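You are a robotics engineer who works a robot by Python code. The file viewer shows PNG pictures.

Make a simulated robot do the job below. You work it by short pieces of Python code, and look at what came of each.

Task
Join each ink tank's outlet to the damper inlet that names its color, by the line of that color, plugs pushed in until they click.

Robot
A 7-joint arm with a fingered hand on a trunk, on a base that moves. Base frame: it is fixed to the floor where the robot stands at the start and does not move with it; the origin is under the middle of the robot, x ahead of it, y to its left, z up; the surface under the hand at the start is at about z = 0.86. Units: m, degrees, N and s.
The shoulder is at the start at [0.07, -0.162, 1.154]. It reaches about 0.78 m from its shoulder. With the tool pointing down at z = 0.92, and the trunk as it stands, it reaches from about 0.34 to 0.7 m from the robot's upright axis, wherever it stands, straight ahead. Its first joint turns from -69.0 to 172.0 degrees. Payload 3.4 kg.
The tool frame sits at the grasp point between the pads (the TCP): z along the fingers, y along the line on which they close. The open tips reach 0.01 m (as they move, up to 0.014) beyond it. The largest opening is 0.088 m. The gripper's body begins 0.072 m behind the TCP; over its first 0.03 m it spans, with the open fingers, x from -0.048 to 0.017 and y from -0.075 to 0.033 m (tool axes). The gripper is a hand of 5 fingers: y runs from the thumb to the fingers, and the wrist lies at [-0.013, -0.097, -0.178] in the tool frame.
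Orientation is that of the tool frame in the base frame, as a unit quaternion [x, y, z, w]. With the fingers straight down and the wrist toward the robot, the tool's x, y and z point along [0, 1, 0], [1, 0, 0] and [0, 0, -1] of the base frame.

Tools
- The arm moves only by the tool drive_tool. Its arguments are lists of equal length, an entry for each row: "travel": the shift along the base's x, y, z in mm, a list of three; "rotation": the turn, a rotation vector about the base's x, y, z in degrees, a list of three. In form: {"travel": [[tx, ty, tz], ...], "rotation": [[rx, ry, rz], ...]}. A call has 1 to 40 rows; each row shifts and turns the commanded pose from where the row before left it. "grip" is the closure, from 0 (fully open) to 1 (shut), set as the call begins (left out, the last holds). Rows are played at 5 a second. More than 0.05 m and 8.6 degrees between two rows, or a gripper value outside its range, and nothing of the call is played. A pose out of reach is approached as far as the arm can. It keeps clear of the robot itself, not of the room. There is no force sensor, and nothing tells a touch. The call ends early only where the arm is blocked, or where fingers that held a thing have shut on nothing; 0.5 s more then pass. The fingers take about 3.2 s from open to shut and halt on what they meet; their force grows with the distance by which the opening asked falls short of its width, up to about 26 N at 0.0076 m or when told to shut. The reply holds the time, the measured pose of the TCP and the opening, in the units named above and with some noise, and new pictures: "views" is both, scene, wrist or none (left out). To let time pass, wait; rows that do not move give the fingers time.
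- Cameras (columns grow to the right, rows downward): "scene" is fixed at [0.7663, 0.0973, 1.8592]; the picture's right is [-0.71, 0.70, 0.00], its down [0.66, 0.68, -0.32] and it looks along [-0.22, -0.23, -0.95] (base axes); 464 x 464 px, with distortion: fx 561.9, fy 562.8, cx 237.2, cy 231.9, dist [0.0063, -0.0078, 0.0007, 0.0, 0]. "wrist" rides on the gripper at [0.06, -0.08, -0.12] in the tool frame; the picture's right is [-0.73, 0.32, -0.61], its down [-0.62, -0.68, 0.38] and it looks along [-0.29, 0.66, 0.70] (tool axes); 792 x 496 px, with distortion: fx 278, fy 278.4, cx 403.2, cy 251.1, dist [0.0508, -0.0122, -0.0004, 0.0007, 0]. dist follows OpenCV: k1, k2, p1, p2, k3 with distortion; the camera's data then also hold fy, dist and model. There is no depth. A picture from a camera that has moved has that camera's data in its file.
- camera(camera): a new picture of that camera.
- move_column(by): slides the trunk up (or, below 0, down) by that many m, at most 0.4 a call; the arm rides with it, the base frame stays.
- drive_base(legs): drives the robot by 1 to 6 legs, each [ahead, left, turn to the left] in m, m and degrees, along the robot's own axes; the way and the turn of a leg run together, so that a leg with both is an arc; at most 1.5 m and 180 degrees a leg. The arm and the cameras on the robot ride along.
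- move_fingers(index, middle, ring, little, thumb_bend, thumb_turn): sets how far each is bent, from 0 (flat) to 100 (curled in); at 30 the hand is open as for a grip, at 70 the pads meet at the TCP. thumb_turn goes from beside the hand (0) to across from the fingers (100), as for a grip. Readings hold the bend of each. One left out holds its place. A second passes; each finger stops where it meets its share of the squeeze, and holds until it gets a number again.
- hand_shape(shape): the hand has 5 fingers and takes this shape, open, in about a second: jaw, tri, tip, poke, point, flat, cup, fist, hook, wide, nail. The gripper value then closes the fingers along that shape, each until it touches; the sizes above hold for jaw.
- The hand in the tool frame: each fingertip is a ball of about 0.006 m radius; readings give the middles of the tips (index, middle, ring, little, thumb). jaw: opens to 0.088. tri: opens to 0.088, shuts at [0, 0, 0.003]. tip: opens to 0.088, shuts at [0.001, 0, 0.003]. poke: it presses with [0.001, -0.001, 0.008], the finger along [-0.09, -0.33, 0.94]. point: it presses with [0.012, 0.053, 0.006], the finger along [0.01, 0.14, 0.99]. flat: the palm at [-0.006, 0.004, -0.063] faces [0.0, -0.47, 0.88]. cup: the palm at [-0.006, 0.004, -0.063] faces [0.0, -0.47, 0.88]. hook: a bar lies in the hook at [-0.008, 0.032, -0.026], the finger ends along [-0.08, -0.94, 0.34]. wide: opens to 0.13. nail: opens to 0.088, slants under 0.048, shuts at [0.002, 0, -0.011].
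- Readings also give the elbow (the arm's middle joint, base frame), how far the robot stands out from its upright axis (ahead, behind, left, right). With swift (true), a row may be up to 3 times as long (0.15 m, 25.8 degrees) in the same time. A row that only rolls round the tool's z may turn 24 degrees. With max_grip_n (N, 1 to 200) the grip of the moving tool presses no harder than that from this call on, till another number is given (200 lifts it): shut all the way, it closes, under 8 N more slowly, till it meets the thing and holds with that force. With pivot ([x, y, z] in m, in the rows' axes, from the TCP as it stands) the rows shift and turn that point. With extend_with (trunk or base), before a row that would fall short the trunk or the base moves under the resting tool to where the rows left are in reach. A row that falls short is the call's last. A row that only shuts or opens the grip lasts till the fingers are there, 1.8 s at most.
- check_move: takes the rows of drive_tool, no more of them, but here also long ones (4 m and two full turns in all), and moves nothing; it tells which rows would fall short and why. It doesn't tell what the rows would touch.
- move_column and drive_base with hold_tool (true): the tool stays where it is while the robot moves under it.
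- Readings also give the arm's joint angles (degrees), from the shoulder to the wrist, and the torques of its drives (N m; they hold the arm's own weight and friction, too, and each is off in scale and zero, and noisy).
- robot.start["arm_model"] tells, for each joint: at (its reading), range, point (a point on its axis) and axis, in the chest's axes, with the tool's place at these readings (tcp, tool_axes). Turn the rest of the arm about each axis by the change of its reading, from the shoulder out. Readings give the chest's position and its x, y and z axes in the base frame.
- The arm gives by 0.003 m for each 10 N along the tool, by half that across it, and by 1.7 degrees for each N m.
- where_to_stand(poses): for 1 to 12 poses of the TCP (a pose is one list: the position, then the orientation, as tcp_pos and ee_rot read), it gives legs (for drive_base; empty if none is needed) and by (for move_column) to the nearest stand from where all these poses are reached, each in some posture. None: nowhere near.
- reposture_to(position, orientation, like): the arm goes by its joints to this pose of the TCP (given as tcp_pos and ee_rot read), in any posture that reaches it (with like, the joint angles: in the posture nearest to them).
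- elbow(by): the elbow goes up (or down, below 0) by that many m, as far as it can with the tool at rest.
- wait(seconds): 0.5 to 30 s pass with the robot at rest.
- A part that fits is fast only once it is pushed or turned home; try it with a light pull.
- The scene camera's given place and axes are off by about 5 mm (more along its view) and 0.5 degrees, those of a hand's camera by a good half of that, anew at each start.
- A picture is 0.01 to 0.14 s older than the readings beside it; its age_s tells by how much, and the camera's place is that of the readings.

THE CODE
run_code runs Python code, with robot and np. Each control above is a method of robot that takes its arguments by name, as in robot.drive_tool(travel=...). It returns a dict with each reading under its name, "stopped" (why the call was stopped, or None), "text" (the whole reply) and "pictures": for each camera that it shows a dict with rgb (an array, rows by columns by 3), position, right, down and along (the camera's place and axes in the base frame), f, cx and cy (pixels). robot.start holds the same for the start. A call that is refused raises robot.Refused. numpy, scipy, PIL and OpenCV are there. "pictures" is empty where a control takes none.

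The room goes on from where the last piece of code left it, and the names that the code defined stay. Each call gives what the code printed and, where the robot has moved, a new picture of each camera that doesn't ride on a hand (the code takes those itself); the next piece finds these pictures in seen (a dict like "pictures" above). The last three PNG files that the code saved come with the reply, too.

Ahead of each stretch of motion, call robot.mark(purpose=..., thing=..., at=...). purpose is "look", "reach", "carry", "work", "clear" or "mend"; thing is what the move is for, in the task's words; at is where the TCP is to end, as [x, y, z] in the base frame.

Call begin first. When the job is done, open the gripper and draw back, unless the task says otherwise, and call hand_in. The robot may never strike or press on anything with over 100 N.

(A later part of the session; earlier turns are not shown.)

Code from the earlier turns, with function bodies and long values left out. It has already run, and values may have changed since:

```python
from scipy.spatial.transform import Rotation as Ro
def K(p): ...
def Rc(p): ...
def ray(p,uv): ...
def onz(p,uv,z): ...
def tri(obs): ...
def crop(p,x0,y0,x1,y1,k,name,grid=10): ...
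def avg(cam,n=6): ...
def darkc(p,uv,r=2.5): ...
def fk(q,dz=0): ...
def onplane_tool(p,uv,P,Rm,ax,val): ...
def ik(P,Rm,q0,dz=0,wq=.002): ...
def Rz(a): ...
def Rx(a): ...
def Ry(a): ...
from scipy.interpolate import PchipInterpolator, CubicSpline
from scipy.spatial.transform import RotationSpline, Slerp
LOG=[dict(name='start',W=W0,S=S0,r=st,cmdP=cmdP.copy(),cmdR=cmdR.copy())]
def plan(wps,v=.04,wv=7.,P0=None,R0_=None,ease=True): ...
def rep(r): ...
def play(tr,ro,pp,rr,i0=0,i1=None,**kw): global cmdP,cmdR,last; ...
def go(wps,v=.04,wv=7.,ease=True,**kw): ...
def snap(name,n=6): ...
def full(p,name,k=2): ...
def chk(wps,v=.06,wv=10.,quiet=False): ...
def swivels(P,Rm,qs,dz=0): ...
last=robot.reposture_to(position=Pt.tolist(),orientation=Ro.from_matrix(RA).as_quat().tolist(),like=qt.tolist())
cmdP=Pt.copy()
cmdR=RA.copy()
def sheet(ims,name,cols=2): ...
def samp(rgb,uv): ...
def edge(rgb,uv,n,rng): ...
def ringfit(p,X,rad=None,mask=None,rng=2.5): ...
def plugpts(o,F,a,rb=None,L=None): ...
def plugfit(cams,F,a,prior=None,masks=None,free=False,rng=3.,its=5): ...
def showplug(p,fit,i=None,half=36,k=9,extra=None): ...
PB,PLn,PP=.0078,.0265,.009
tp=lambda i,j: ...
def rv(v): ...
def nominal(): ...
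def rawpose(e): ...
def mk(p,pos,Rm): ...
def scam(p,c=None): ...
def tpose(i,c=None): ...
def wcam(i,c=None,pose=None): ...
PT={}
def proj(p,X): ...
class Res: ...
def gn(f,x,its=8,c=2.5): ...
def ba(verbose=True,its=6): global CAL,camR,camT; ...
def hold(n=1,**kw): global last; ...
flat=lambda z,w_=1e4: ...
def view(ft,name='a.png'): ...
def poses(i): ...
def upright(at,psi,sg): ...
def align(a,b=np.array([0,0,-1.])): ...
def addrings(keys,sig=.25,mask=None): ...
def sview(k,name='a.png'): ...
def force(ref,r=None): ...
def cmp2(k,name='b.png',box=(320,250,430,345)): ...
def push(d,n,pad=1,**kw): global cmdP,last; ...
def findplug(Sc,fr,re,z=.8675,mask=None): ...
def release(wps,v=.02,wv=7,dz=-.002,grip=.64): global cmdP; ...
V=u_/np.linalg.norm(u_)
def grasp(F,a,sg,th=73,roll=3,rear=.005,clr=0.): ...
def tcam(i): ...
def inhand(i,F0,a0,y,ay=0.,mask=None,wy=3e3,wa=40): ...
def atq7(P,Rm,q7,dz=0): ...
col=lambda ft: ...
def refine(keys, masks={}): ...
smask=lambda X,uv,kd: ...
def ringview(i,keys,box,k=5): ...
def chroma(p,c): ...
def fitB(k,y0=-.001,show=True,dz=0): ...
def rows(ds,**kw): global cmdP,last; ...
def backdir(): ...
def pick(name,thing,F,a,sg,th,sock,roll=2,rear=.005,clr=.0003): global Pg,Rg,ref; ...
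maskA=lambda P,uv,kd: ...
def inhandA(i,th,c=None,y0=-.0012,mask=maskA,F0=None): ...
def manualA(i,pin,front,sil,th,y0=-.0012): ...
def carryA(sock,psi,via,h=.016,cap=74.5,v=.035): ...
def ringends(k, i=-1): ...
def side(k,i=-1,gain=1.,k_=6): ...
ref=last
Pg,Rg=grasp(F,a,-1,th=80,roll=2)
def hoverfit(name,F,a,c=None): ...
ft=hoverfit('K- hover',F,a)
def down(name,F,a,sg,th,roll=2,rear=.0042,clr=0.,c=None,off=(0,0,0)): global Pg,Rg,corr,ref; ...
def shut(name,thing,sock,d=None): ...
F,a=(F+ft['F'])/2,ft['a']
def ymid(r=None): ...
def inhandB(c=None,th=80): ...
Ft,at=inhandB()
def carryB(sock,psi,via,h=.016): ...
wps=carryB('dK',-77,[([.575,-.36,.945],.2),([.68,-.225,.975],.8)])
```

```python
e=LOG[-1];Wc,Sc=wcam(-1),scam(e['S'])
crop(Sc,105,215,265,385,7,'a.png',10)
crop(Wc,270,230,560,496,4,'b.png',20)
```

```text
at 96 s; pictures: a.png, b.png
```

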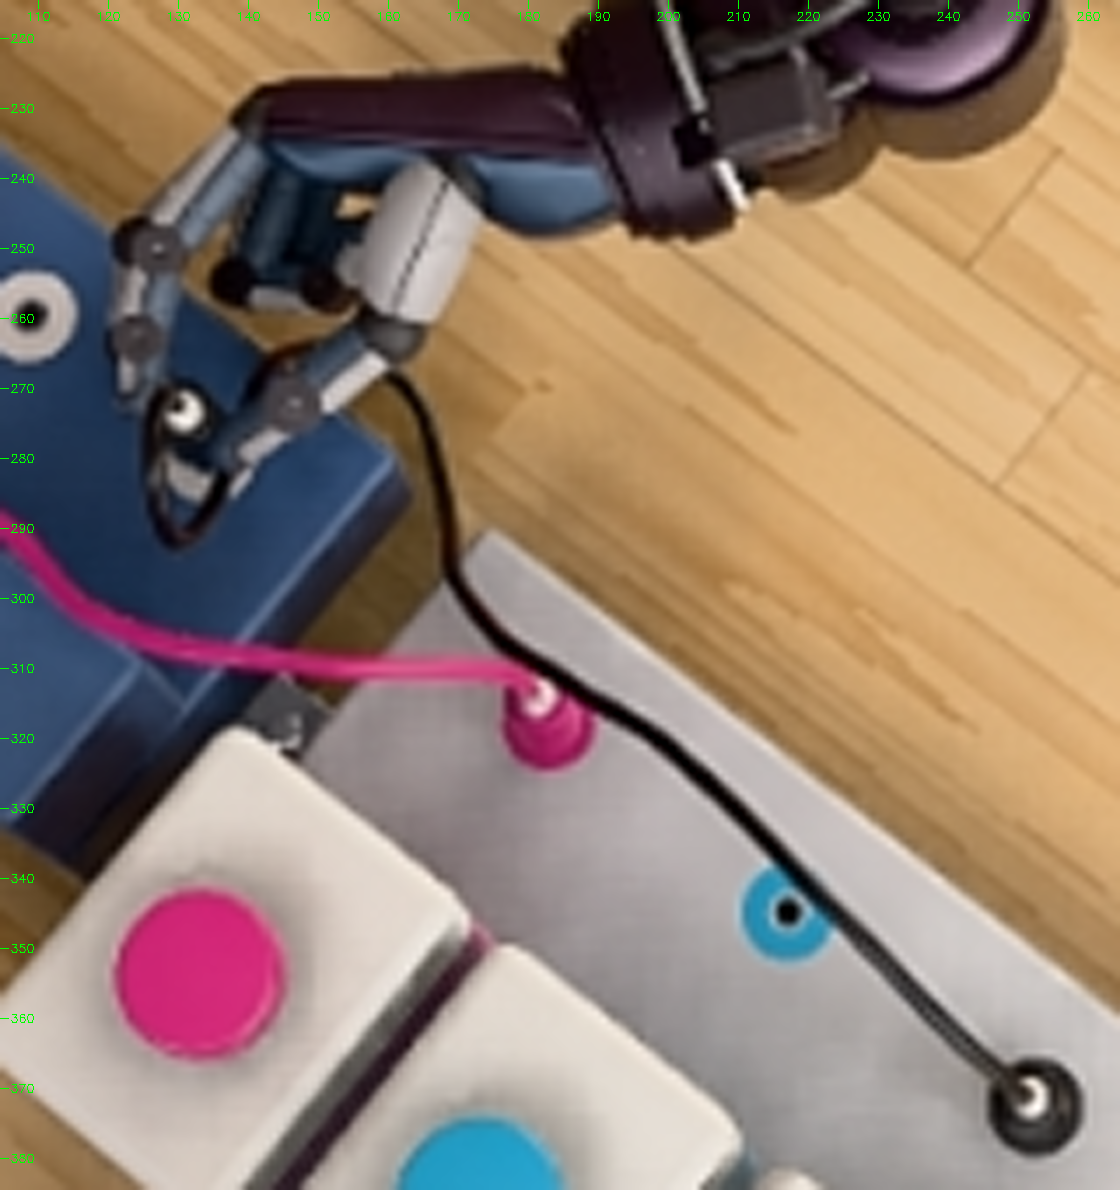

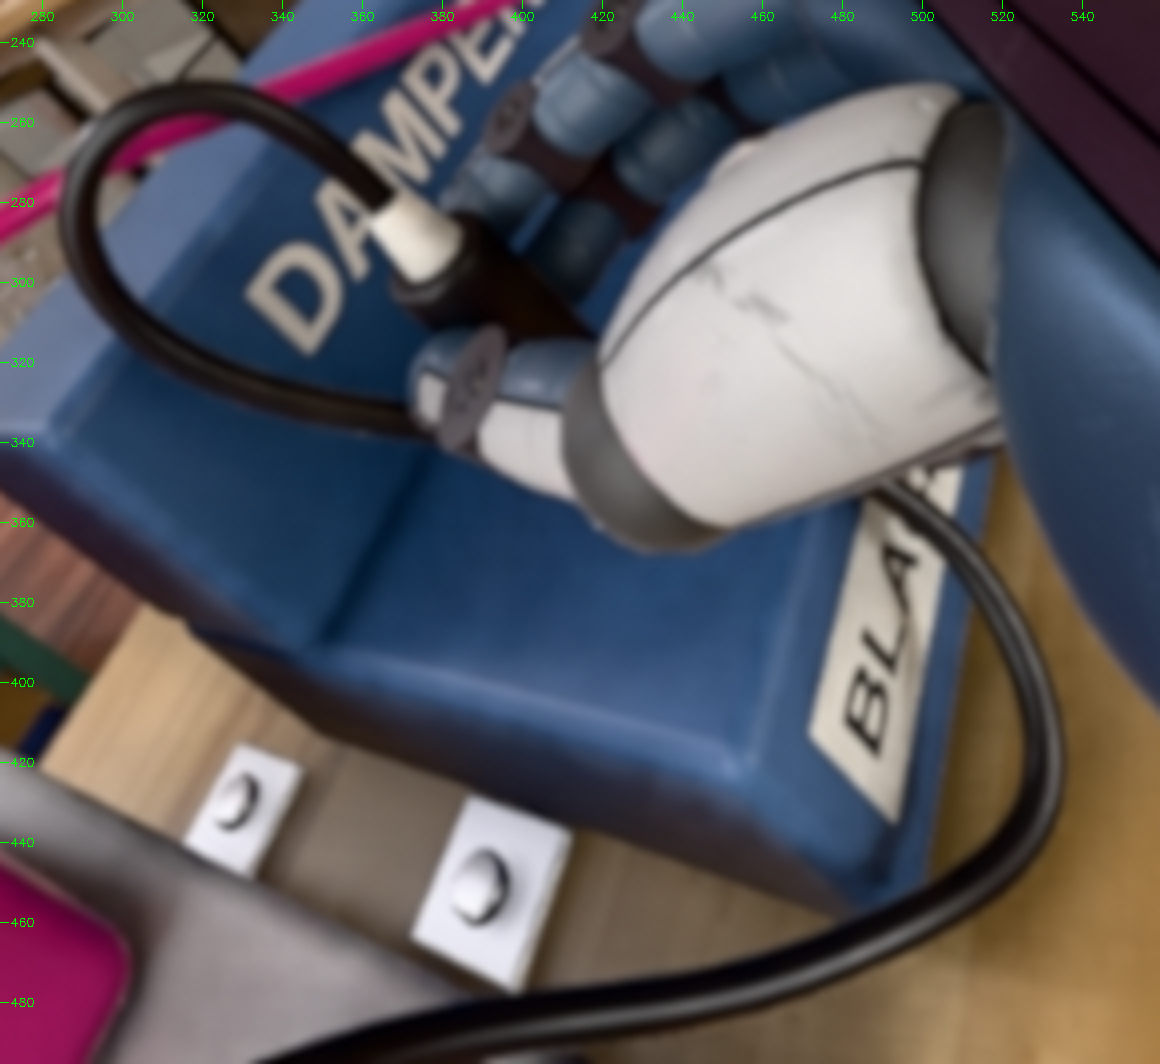

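```python
def dens(p,n=400):
    p=np.array(p,float);t=np.r_[0,np.cumsum(np.linalg.norm(np.diff(p,axis=0),axis=1))];return CubicSpline(t,p)(np.linspace(0,t[-1],n))
def curve3(Sc,sp,Wc,wp):
    sp=dens(sp)
    for u in wp:
        rs=[tri([(Sc,v),(Wc,u)]) for v in sp];er=np.array([r[1][0] for r in rs])
        js=[j for j in range(1,len(er)-1) if er[j]<=er[j-1] and er[j]<er[j+1] and er[j]<1.5]
        print(u,[(sp[j].round(0).tolist(),((rs[j][0]-PT['dK'])*1000).round(0).tolist()) for j in js])
curve3(Sc,[(129.5,272),(127.5,271),(126,276),(126.3,283),(127.7,289),(130,292),(133,289.5),(136,283.5),(138.5,277),(141,269),(145,265),(151,264),(158,266.5),(163,270),(166.5,278),(168.5,288),(169.5,297),(173,304),(180,310),(190,316),(200,322)],Wc,[(345,262),(320,254),(298,263),(289,282),(297,304),(318,320),(345,330),(372,335),(400,338),(430,340),(460,344),(492,353),(512,371),(526,398),(530,425),(518,448),(490,463),(450,476),(400,484),(350,496)])
```

```text
(345, 262) [([128.0, 271.0], [1.0, 3.0, 75.0]), ([127.0, 271.0], [3.0, 3.0, 75.0])]
(320, 254) [([129.0, 272.0], [1.0, 10.0, 87.0]), ([128.0, 271.0], [2.0, 8.0, 87.0]), ([126.0, 273.0], [6.0, 8.0, 86.0]), ([145.0, 265.0], [-25.0, 20.0, 93.0]), ([146.0, 264.0], [-27.0, 21.0, 93.0]), ([147.0, 264.0], [-28.0, 21.0, 94.0]), ([148.0, 264.0], [-29.0, 22.0, 94.0])]
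(298, 263) [([126.0, 280.0], [13.0, 16.0, 89.0]), ([140.0, 271.0], [-12.0, 24.0, 94.0]), ([152.0, 264.0], [-33.0, 30.0, 98.0])]
(289, 282) [([127.0, 286.0], [19.0, 24.0, 84.0]), ([138.0, 279.0], [-1.0, 29.0, 89.0]), ([157.0, 266.0], [-37.0, 37.0, 97.0])]
(297, 304) [([129.0, 291.0], [22.0, 29.0, 73.0]), ([135.0, 286.0], [10.0, 31.0, 76.0]), ([160.0, 268.0], [-39.0, 40.0, 91.0])]
(318, 320) [([131.0, 292.0], [20.0, 28.0, 59.0]), ([132.0, 291.0], [17.0, 29.0, 60.0]), ([161.0, 268.0], [-40.0, 40.0, 83.0])]
(345, 330) [([130.0, 292.0], [21.0, 23.0, 42.0]), ([131.0, 292.0], [20.0, 23.0, 43.0]), ([133.0, 289.0], [14.0, 24.0, 46.0]), ([161.0, 268.0], [-41.0, 37.0, 74.0])]
(372, 335) [([128.0, 290.0], [21.0, 14.0, 26.0]), ([135.0, 285.0], [7.0, 18.0, 35.0]), ([159.0, 267.0], [-41.0, 32.0, 65.0])]
(400, 338) [([127.0, 287.0], [18.0, 4.0, 9.0]), ([137.0, 281.0], [-2.0, 11.0, 24.0]), ([158.0, 266.0], [-41.0, 26.0, 54.0])]
(430, 340) [([126.0, 283.0], [14.0, -9.0, -10.0]), ([139.0, 275.0], [-10.0, 3.0, 12.0]), ([155.0, 265.0], [-40.0, 17.0, 40.0])]
(460, 344) [([126.0, 279.0], [9.0, -21.0, -32.0]), ([140.0, 271.0], [-18.0, -6.0, -2.0]), ([152.0, 264.0], [-39.0, 7.0, 22.0])]
(492, 353) [([126.0, 276.0], [4.0, -35.0, -62.0]), ([142.0, 268.0], [-25.0, -14.0, -21.0]), ([144.0, 266.0], [-29.0, -12.0, -15.0]), ([145.0, 265.0], [-31.0, -11.0, -13.0]), ([149.0, 264.0], [-37.0, -5.0, -3.0])]
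(512, 371) [([126.0, 279.0], [7.0, -42.0, -99.0]), ([140.0, 271.0], [-20.0, -21.0, -53.0]), ([152.0, 264.0], [-43.0, -4.0, -16.0])]
(526, 398) [([127.0, 287.0], [15.0, -42.0, -146.0]), ([137.0, 281.0], [-7.0, -26.0, -104.0]), ([158.0, 266.0], [-48.0, 3.0, -26.0])]
(530, 425) [([163.0, 270.0], [-51.0, 13.0, -30.0])]
(518, 448) [([166.0, 275.0], [-48.0, 24.0, -31.0])]
(490, 463) [([167.0, 281.0], [-42.0, 36.0, -23.0])]
(450, 476) [([168.0, 288.0], [-34.0, 49.0, -11.0])]
(400, 484) [([169.0, 294.0], [-26.0, 62.0, 6.0])]
(350, 496) [([170.0, 299.0], [-20.0, 74.0, 21.0])]
at 96 s; pictures: none, as the robot has not moved
```

```python
hov=cmdP.copy()
robot.mark(purpose='mend',thing='black line, lying across the BLACK inlet',at=(hov+V*.043).tolist())
wps=[(hov+V*.012+[0,0,-.006],cmdR),(hov+V*.043+[0,0,-.007],cmdR)]
chk(wps);go(wps,v=.012);print(last['fingertips'])
e=snap('K- sweep');crop(e['S'],105,215,265,385,7,'a.png',10);crop(e['W'],250,200,580,496,4,'b.png',20)
```

```text
1 every row is in reach
t 97.6 stopped None tcp [ 0.7234 -0.1451  0.9368] err mm [ 0.8 -0.  -1.4] rot err [ 0.09  0.03 -0.02] gap 0.0127
  q [49.9, 18.2, -56.5, 69.0, -32.4, -64.1, 165.9] tau [13.39, -0.61, 2.79, 2.42, -0.96, 0.28, 0.0] chest [0.0003, -0.0008, 1.1523]
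[[0.0079, 0.012, 0.0029], [-0.0067, 0.0118, 0.0024], [-0.0211, -0.0034, -0.0552], [-0.0308, -0.0038, -0.0592], [0.0001, -0.0105, 0.002]]
at 98 s; pictures: scene, a.png, b.png
```

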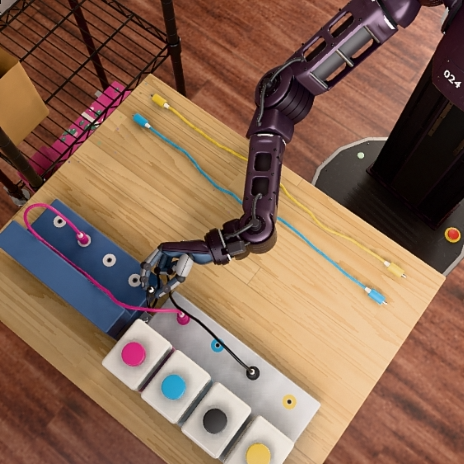

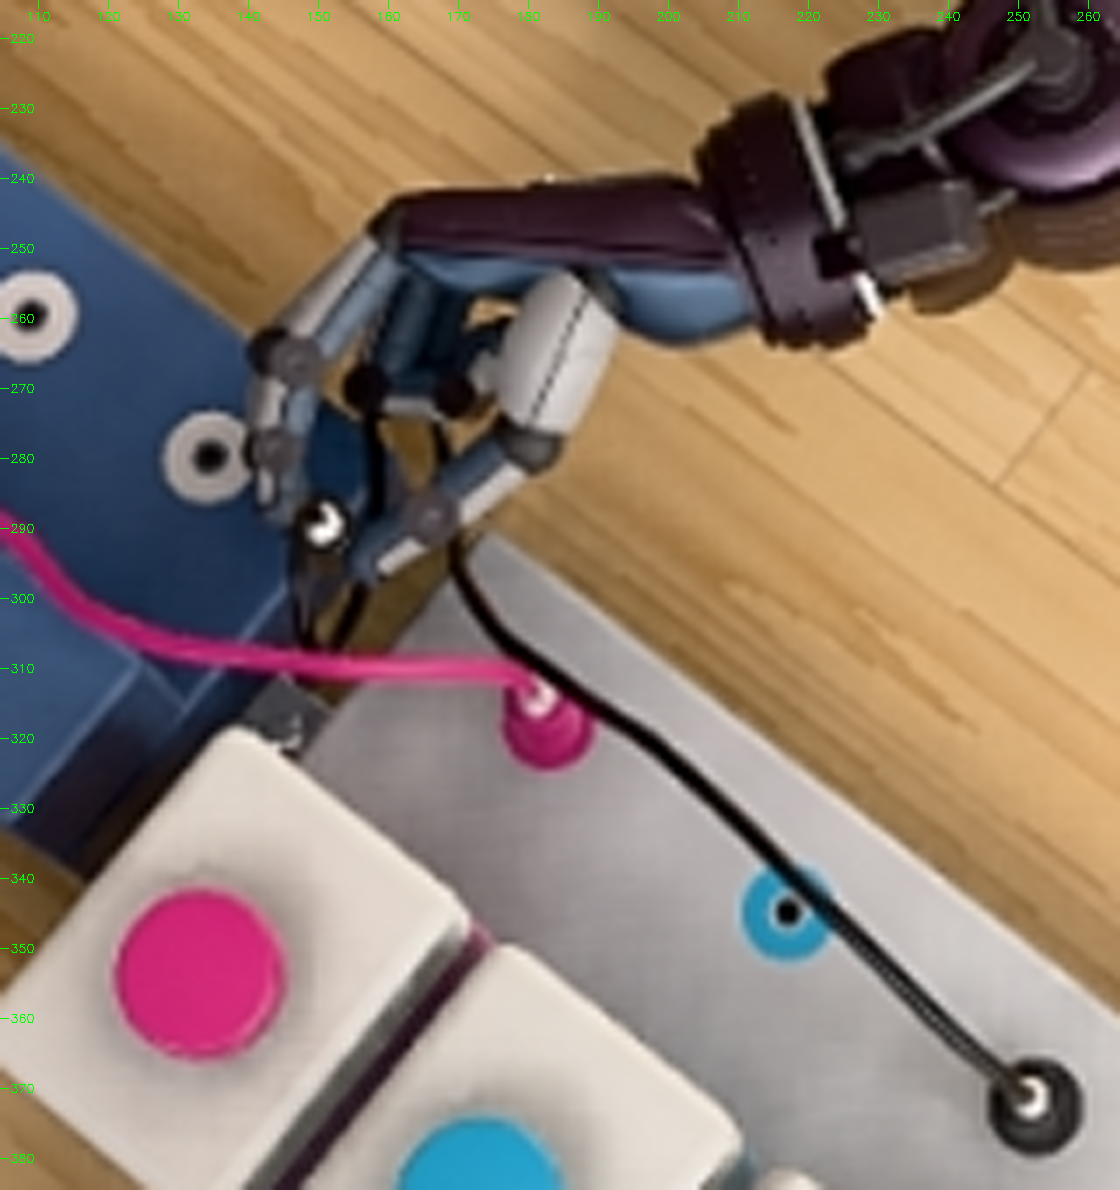

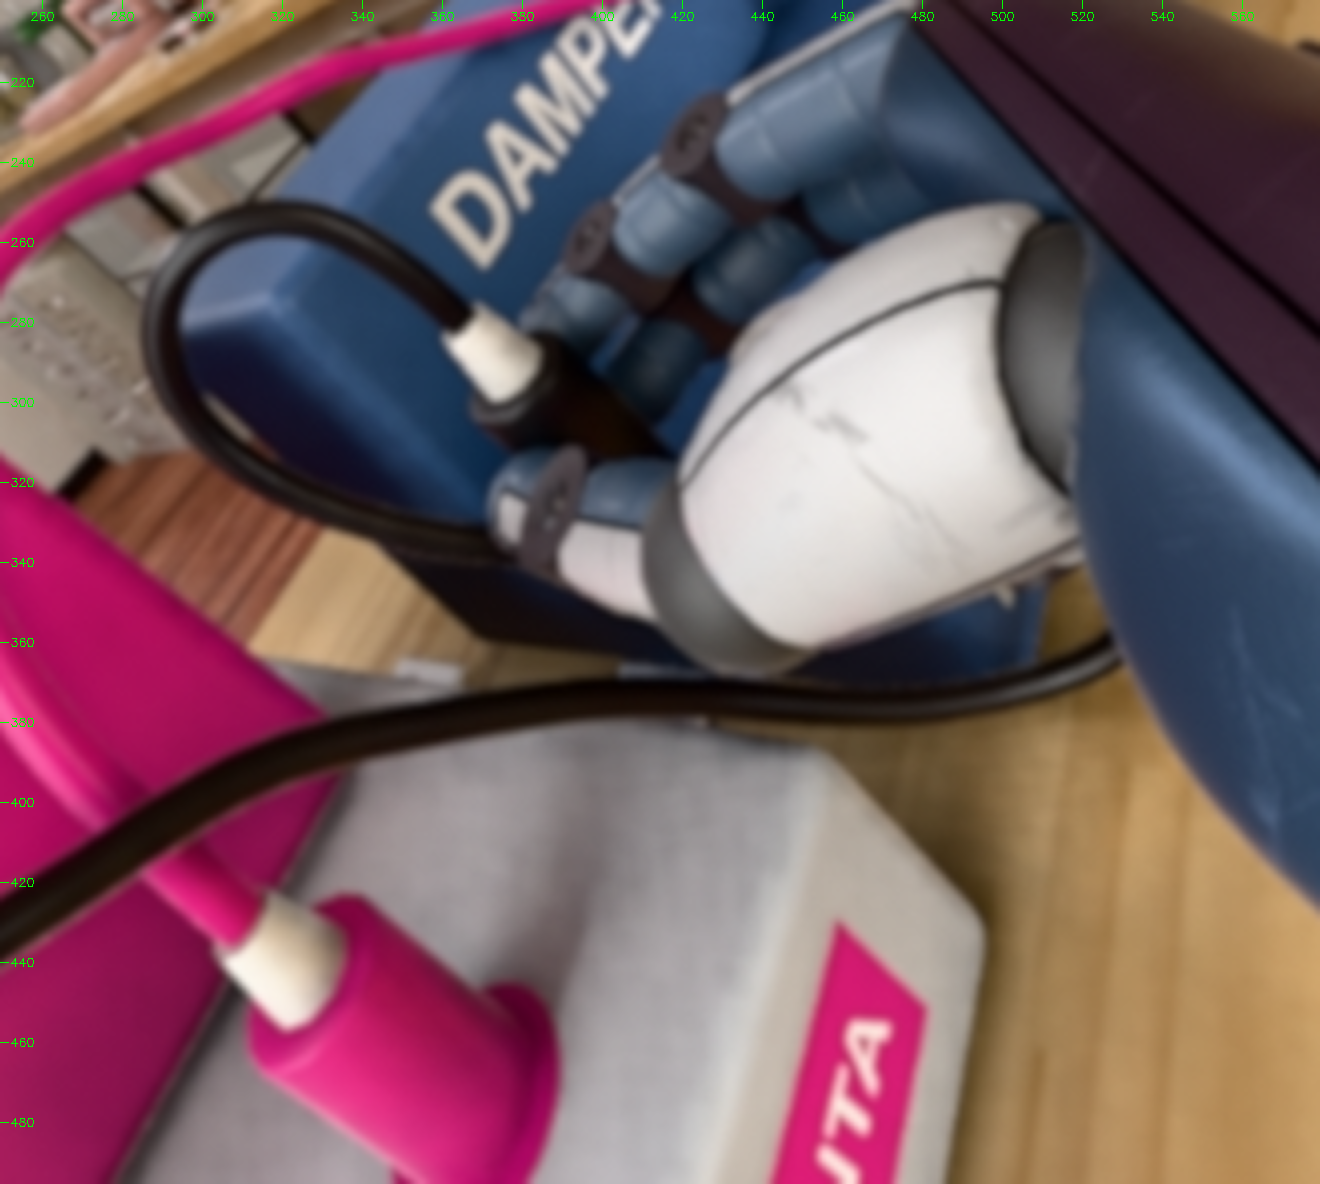

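```python
wps=[(hov+V*.056+[0,0,-.0095],cmdR),(hov+V*.03+[0,0,-.0098],cmdR),(hov+[-.0003,0,-.0098],cmdR)]
robot.mark(purpose='carry',thing='black line, damper-end plug',at=wps[-1][0].tolist())
chk(wps+[(hov+[0,0,-.037],cmdR)]);go(wps,v=.011);print(last['fingertips'])
e=snap('K- near');crop(e['S'],105,235,195,325,12,'c.png',10);crop(e['W'],250,200,580,496,4,'b.png',20);sview('dK');poses(-1)
```

```text
2 every row is in reach
t 100.3 stopped None tcp [ 0.7276 -0.187   0.9365] err mm [-0.7  0.7  1.1] rot err [0.01 0.02 0.07] gap 0.0127
  q [43.0, 17.0, -38.9, 68.5, -38.6, -53.6, 156.8] tau [13.78, 1.0, 2.21, 3.56, -0.72, 0.27, 0.04] chest [0.0002, -0.001, 1.1527]
[[0.0079, 0.012, 0.0029], [-0.0067, 0.0118, 0.0024], [-0.0211, -0.0034, -0.0552], [-0.0308, -0.0038, -0.0592], [0.0001, -0.0105, 0.002]]
apex-socket mm [-0.5  0.9  6.8] axis [ 0.     0.002 -1.   ] tool-cmd [-0.2 -0.1  1.3]
K- near read-cmd [-0.7  0.7  1.1] cam-cmd [ 0.2 -0.9  1.6] fk-cmd [-2.2  2.7 -0.5] rot [0.01 0.02 0.07] [ 0.14 -0.04  0.15] [-0.11  0.05  0.12]
at 100 s; pictures: scene, c.png, b.png, a.png
```

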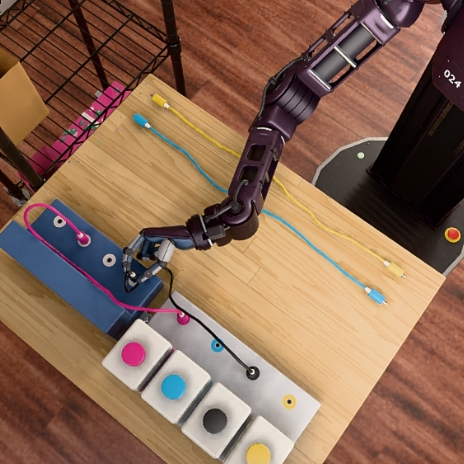

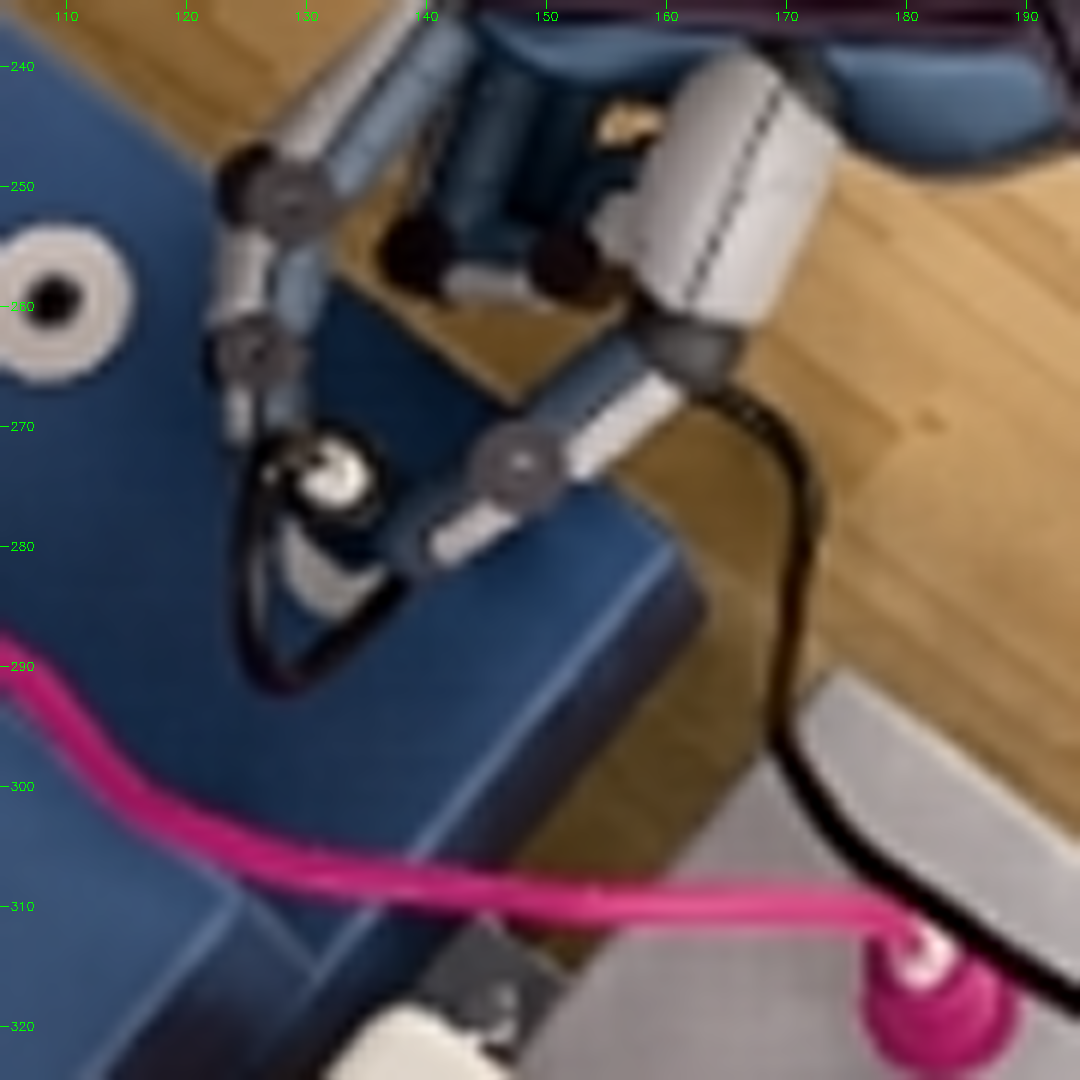

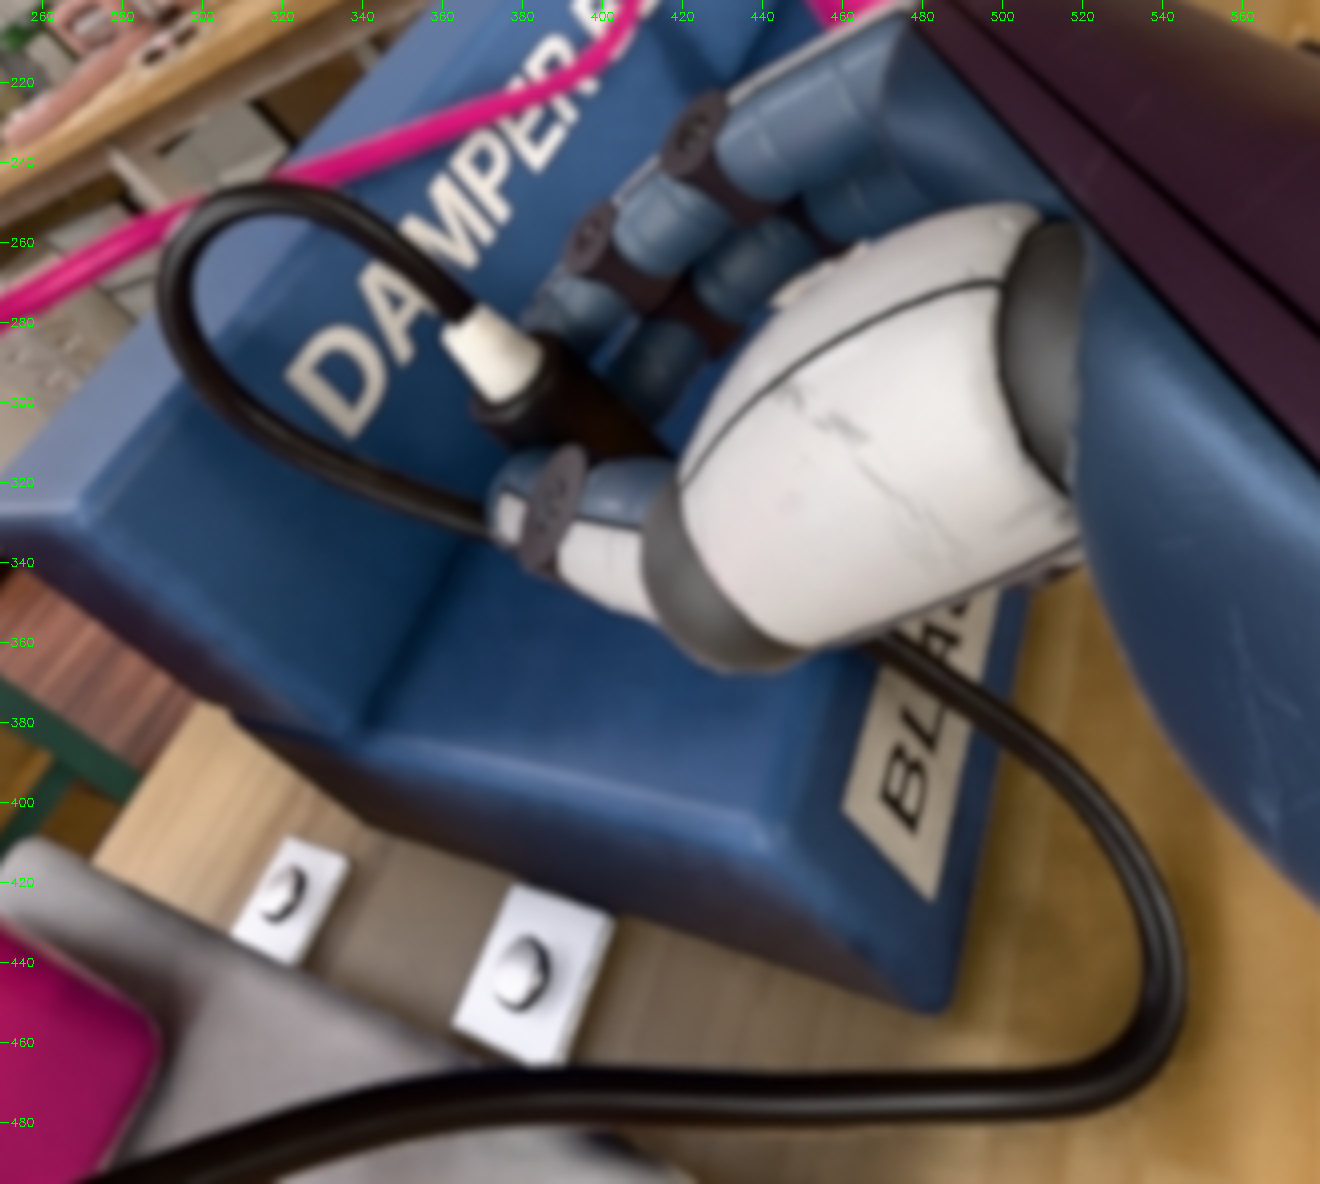

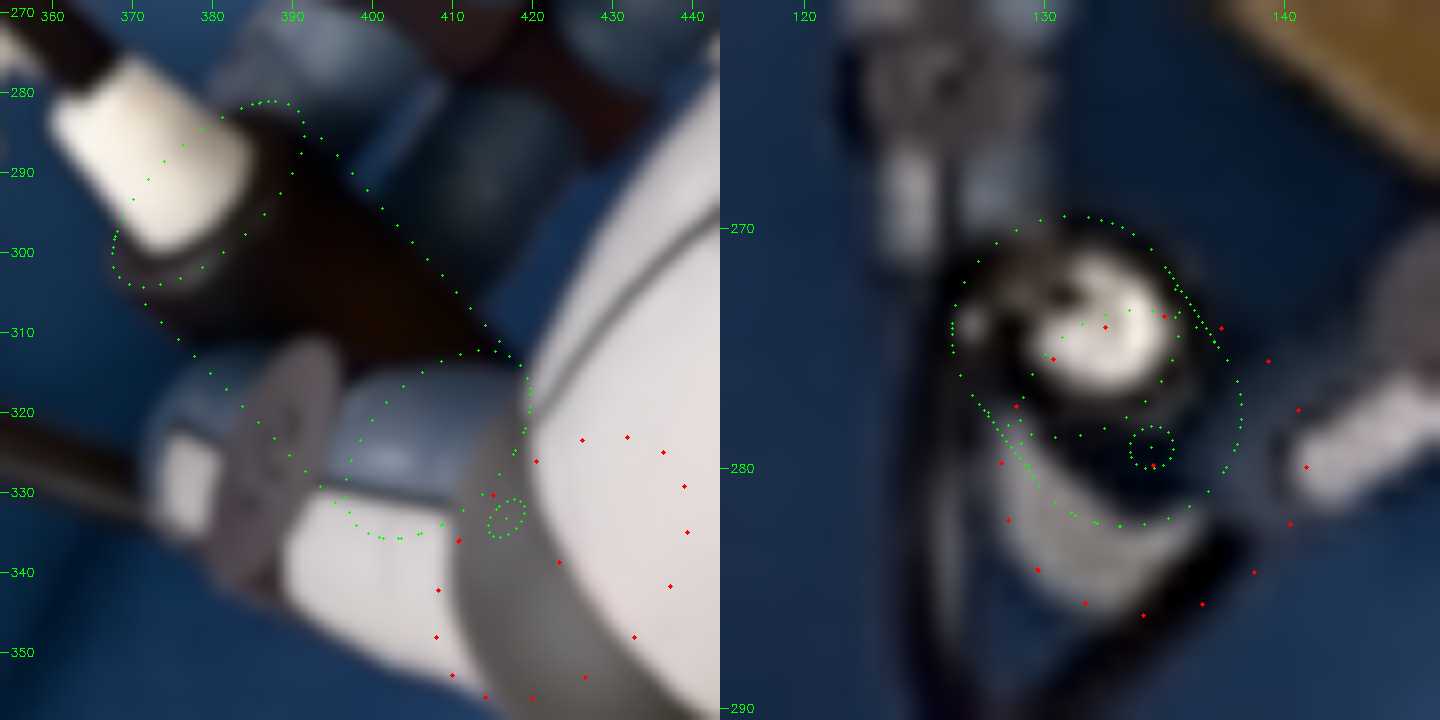

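```python
import inspect
e=LOG[-1]
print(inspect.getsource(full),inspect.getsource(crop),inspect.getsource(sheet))
full(e['S'],'c.png');full(e['W'],'b.png');sview('dK')
```

```text
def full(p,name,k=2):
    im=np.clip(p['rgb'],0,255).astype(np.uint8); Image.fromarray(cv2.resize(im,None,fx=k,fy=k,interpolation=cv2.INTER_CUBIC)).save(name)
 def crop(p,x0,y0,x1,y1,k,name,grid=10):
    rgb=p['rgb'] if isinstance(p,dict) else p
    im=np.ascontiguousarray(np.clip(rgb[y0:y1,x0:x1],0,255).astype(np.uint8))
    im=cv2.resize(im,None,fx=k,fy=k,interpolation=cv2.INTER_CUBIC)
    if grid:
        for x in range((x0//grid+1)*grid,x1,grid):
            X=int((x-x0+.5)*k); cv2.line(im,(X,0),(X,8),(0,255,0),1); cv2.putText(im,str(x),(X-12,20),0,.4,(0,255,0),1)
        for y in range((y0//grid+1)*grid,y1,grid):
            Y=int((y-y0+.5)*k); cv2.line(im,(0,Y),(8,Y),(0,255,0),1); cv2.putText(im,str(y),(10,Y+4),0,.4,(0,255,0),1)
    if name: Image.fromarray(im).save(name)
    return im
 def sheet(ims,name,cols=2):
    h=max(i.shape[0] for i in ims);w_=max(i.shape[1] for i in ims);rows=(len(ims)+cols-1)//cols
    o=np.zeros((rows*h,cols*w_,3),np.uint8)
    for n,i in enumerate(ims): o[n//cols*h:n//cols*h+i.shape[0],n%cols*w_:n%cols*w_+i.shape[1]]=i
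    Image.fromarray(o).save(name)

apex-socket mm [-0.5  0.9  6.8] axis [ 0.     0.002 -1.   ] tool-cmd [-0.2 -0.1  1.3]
at 100 s; pictures: c.png, b.png, a.png
```

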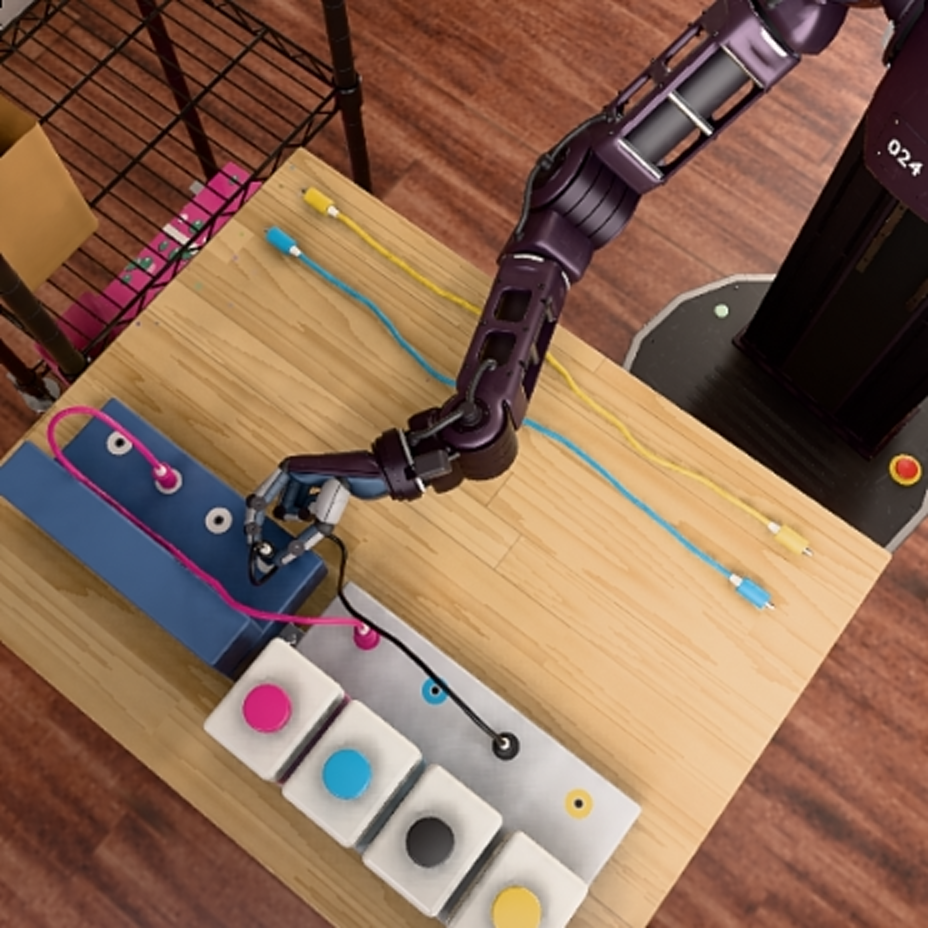

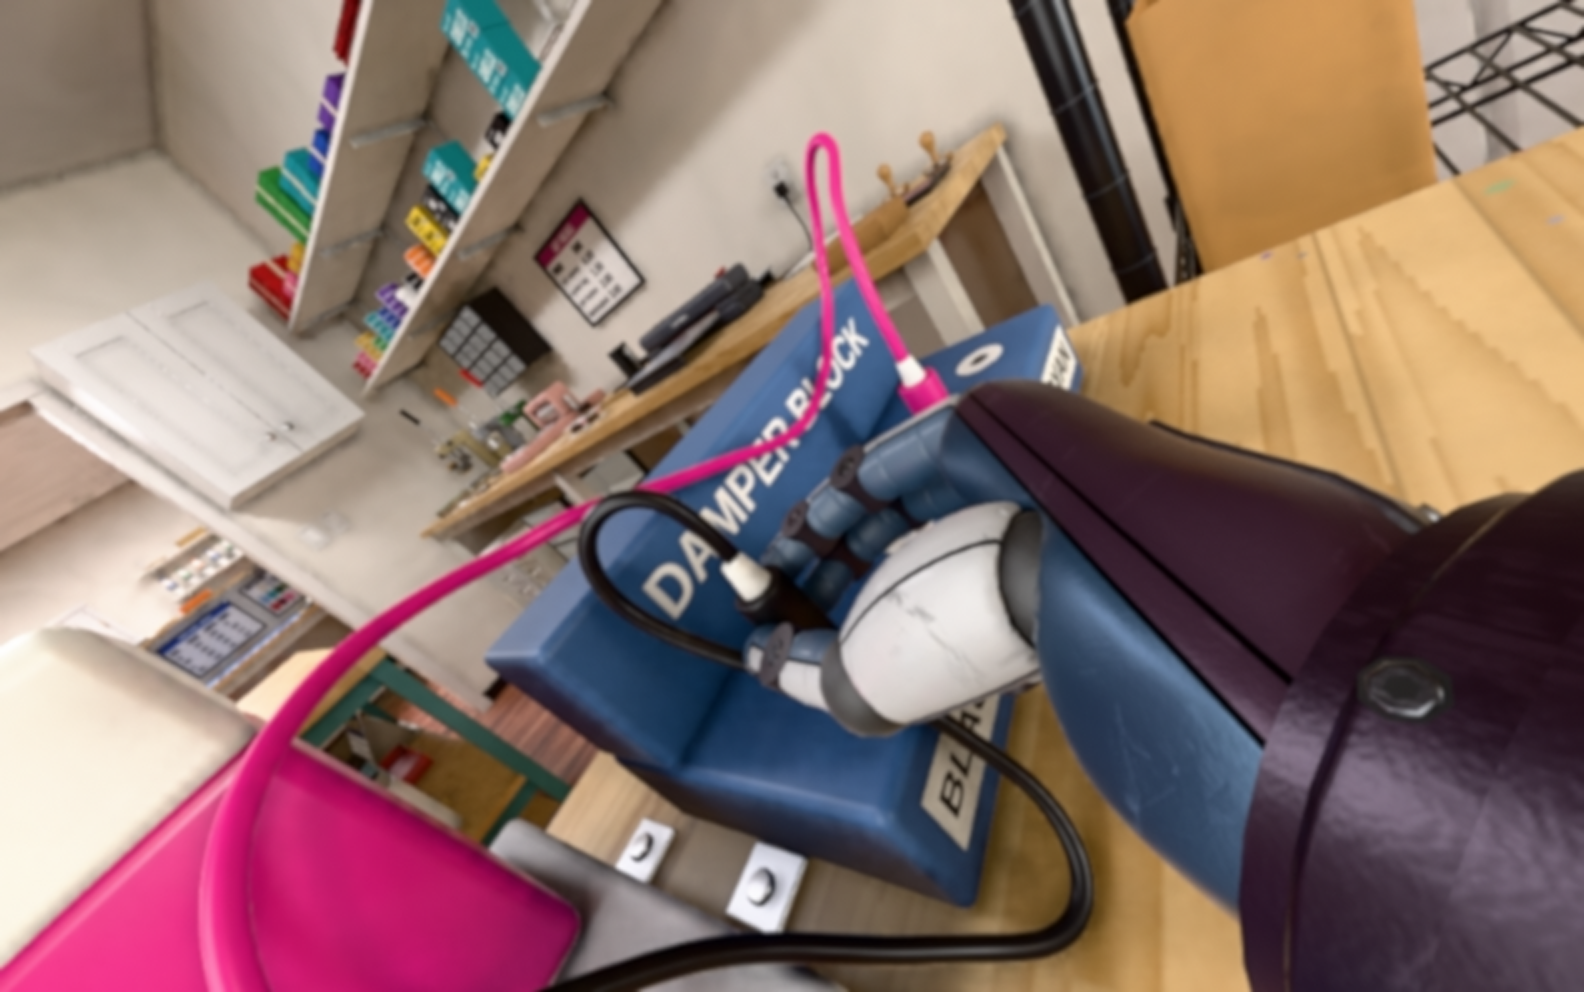

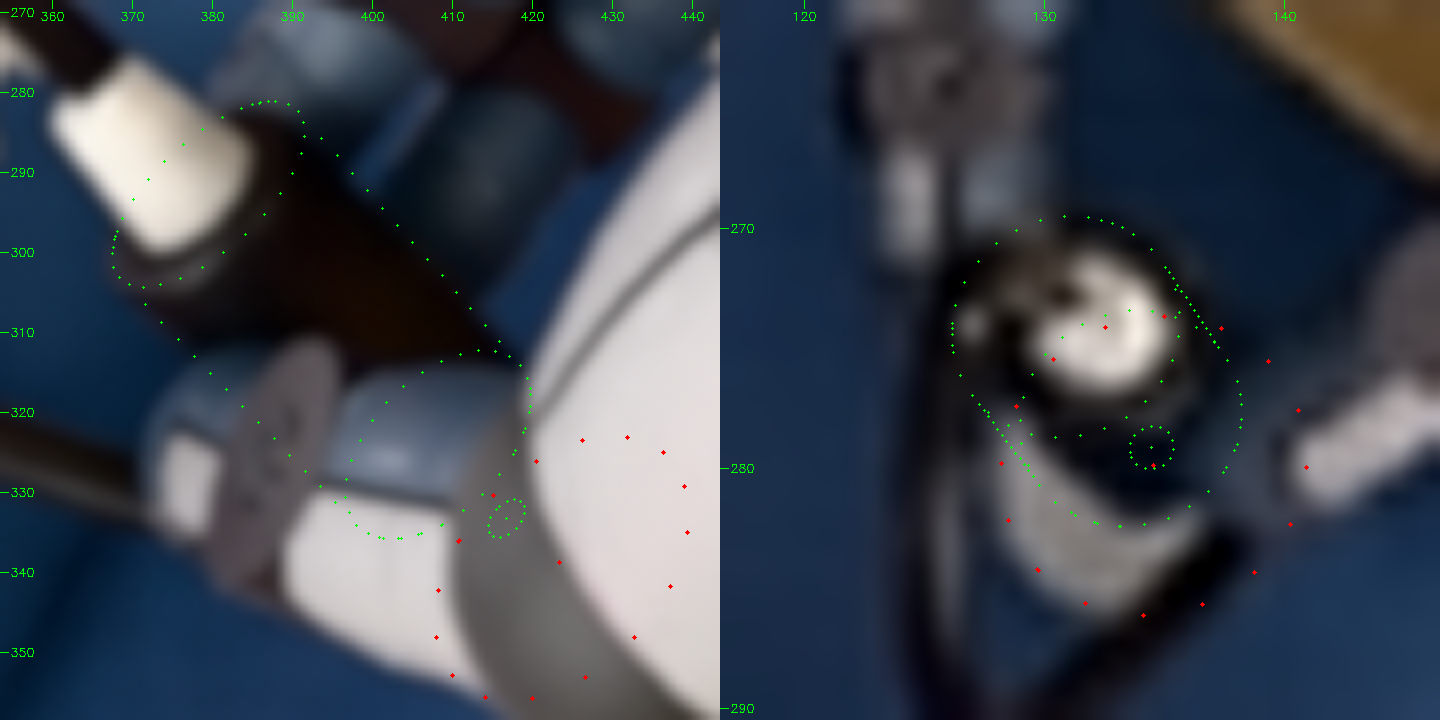

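```python
robot.mark(purpose='carry',thing='black line plug to the BLACK damper inlet',at=[.730,-.189,.92])
ref=last
rows([[.8,-.8,-2.2],[.8,-.8,-2.2],[0,0,0]])
snap('K- near2');refine(['dC']);sview('dK');cmp2('dK',box=(330,260,500,400))
```

```text
t 101.0 stopped None tcp [ 0.7282 -0.1888  0.9324] err mm [-1.7  0.5  1.4] rot err [-0.15  0.    0.09] gap 0.0127
  q [43.1, 16.8, -38.9, 67.4, -39.2, -52.9, 157.6] tau [13.95, 0.33, 2.34, 3.45, -0.73, 0.31, 0.02] chest [0.0003, -0.0009, 1.1527]
force on hand [-0.7 -0.2  0. ]
   [[0.0079, 0.012, 0.0029], [-0.0067, 0.0118, 0.0024], [0.0001, -0.0105, 0.002]] [0.2932, -0.2333, 0.9463]
dC [-0.34 -0.07] 12.21 0.2 60
frame [-0.18 -0.05 -0.15  0.01  0.   -0.01]
apex-socket mm [ 0.1 -0.5  2.5] axis [-0.  0. -1.] tool-cmd [-1.2  0.1  1.4]
at 101 s; pictures: scene, a.png
```

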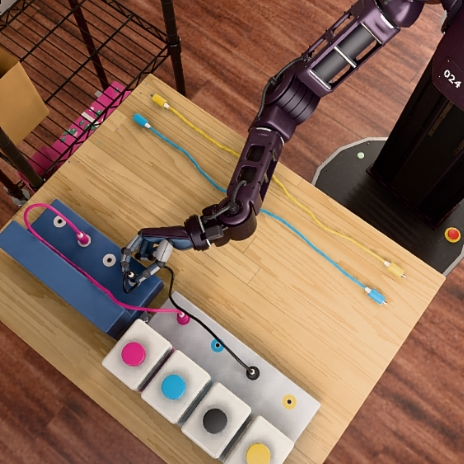

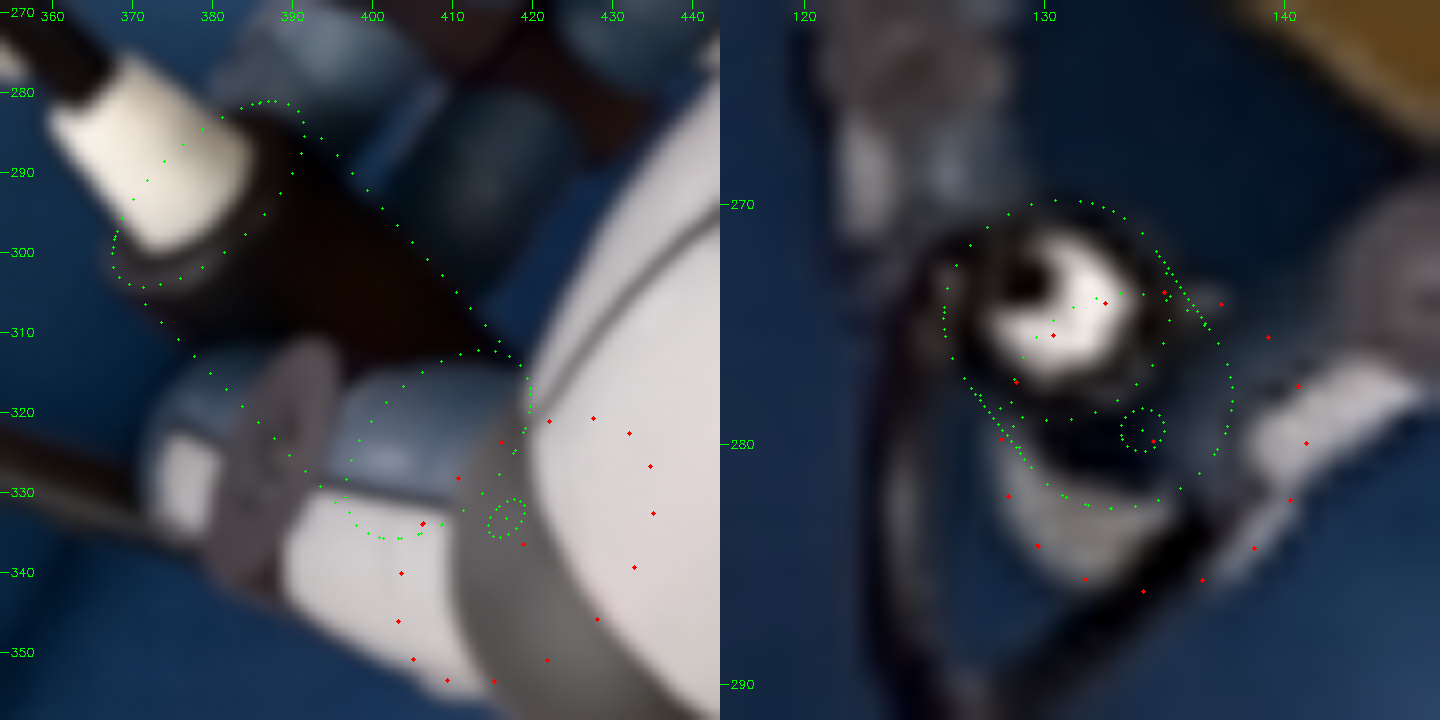

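```python
e=LOG[-1]
def gam(p,g): return dict(rgb=255*(np.clip(p['rgb'],0,255)/255)**(1/g))
sheet([crop(gam(e['W'],1.5),280,230,560,430,4,None,20),crop(gam(e['S'],1.5),112,245,182,305,12,None)],'b.png')
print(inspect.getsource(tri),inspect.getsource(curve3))
```

```text
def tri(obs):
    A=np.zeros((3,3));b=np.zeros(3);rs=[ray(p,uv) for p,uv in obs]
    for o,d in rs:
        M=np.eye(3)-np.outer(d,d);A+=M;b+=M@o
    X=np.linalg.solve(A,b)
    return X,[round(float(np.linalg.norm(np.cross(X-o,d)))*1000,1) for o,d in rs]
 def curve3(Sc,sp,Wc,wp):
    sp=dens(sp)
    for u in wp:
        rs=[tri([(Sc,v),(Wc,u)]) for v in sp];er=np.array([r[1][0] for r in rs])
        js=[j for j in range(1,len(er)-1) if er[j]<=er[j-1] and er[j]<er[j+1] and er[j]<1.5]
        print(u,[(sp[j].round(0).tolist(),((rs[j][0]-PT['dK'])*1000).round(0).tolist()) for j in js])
at 101 s; pictures: none, as the robot has not moved
```

View /tmp/b.png

```text
The path /tmp/b.png does not exist. Please provide a valid path.
```

```python
crop(gam(e['W'],1.5),280,230,560,430,5,'a.png',20);crop(gam(e['S'],1.5),112,245,182,305,14,'b.png');import os;print(os.getcwd())
```

```text
/workdir/runs/start0
at 101 s; pictures: a.png, b.png
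```

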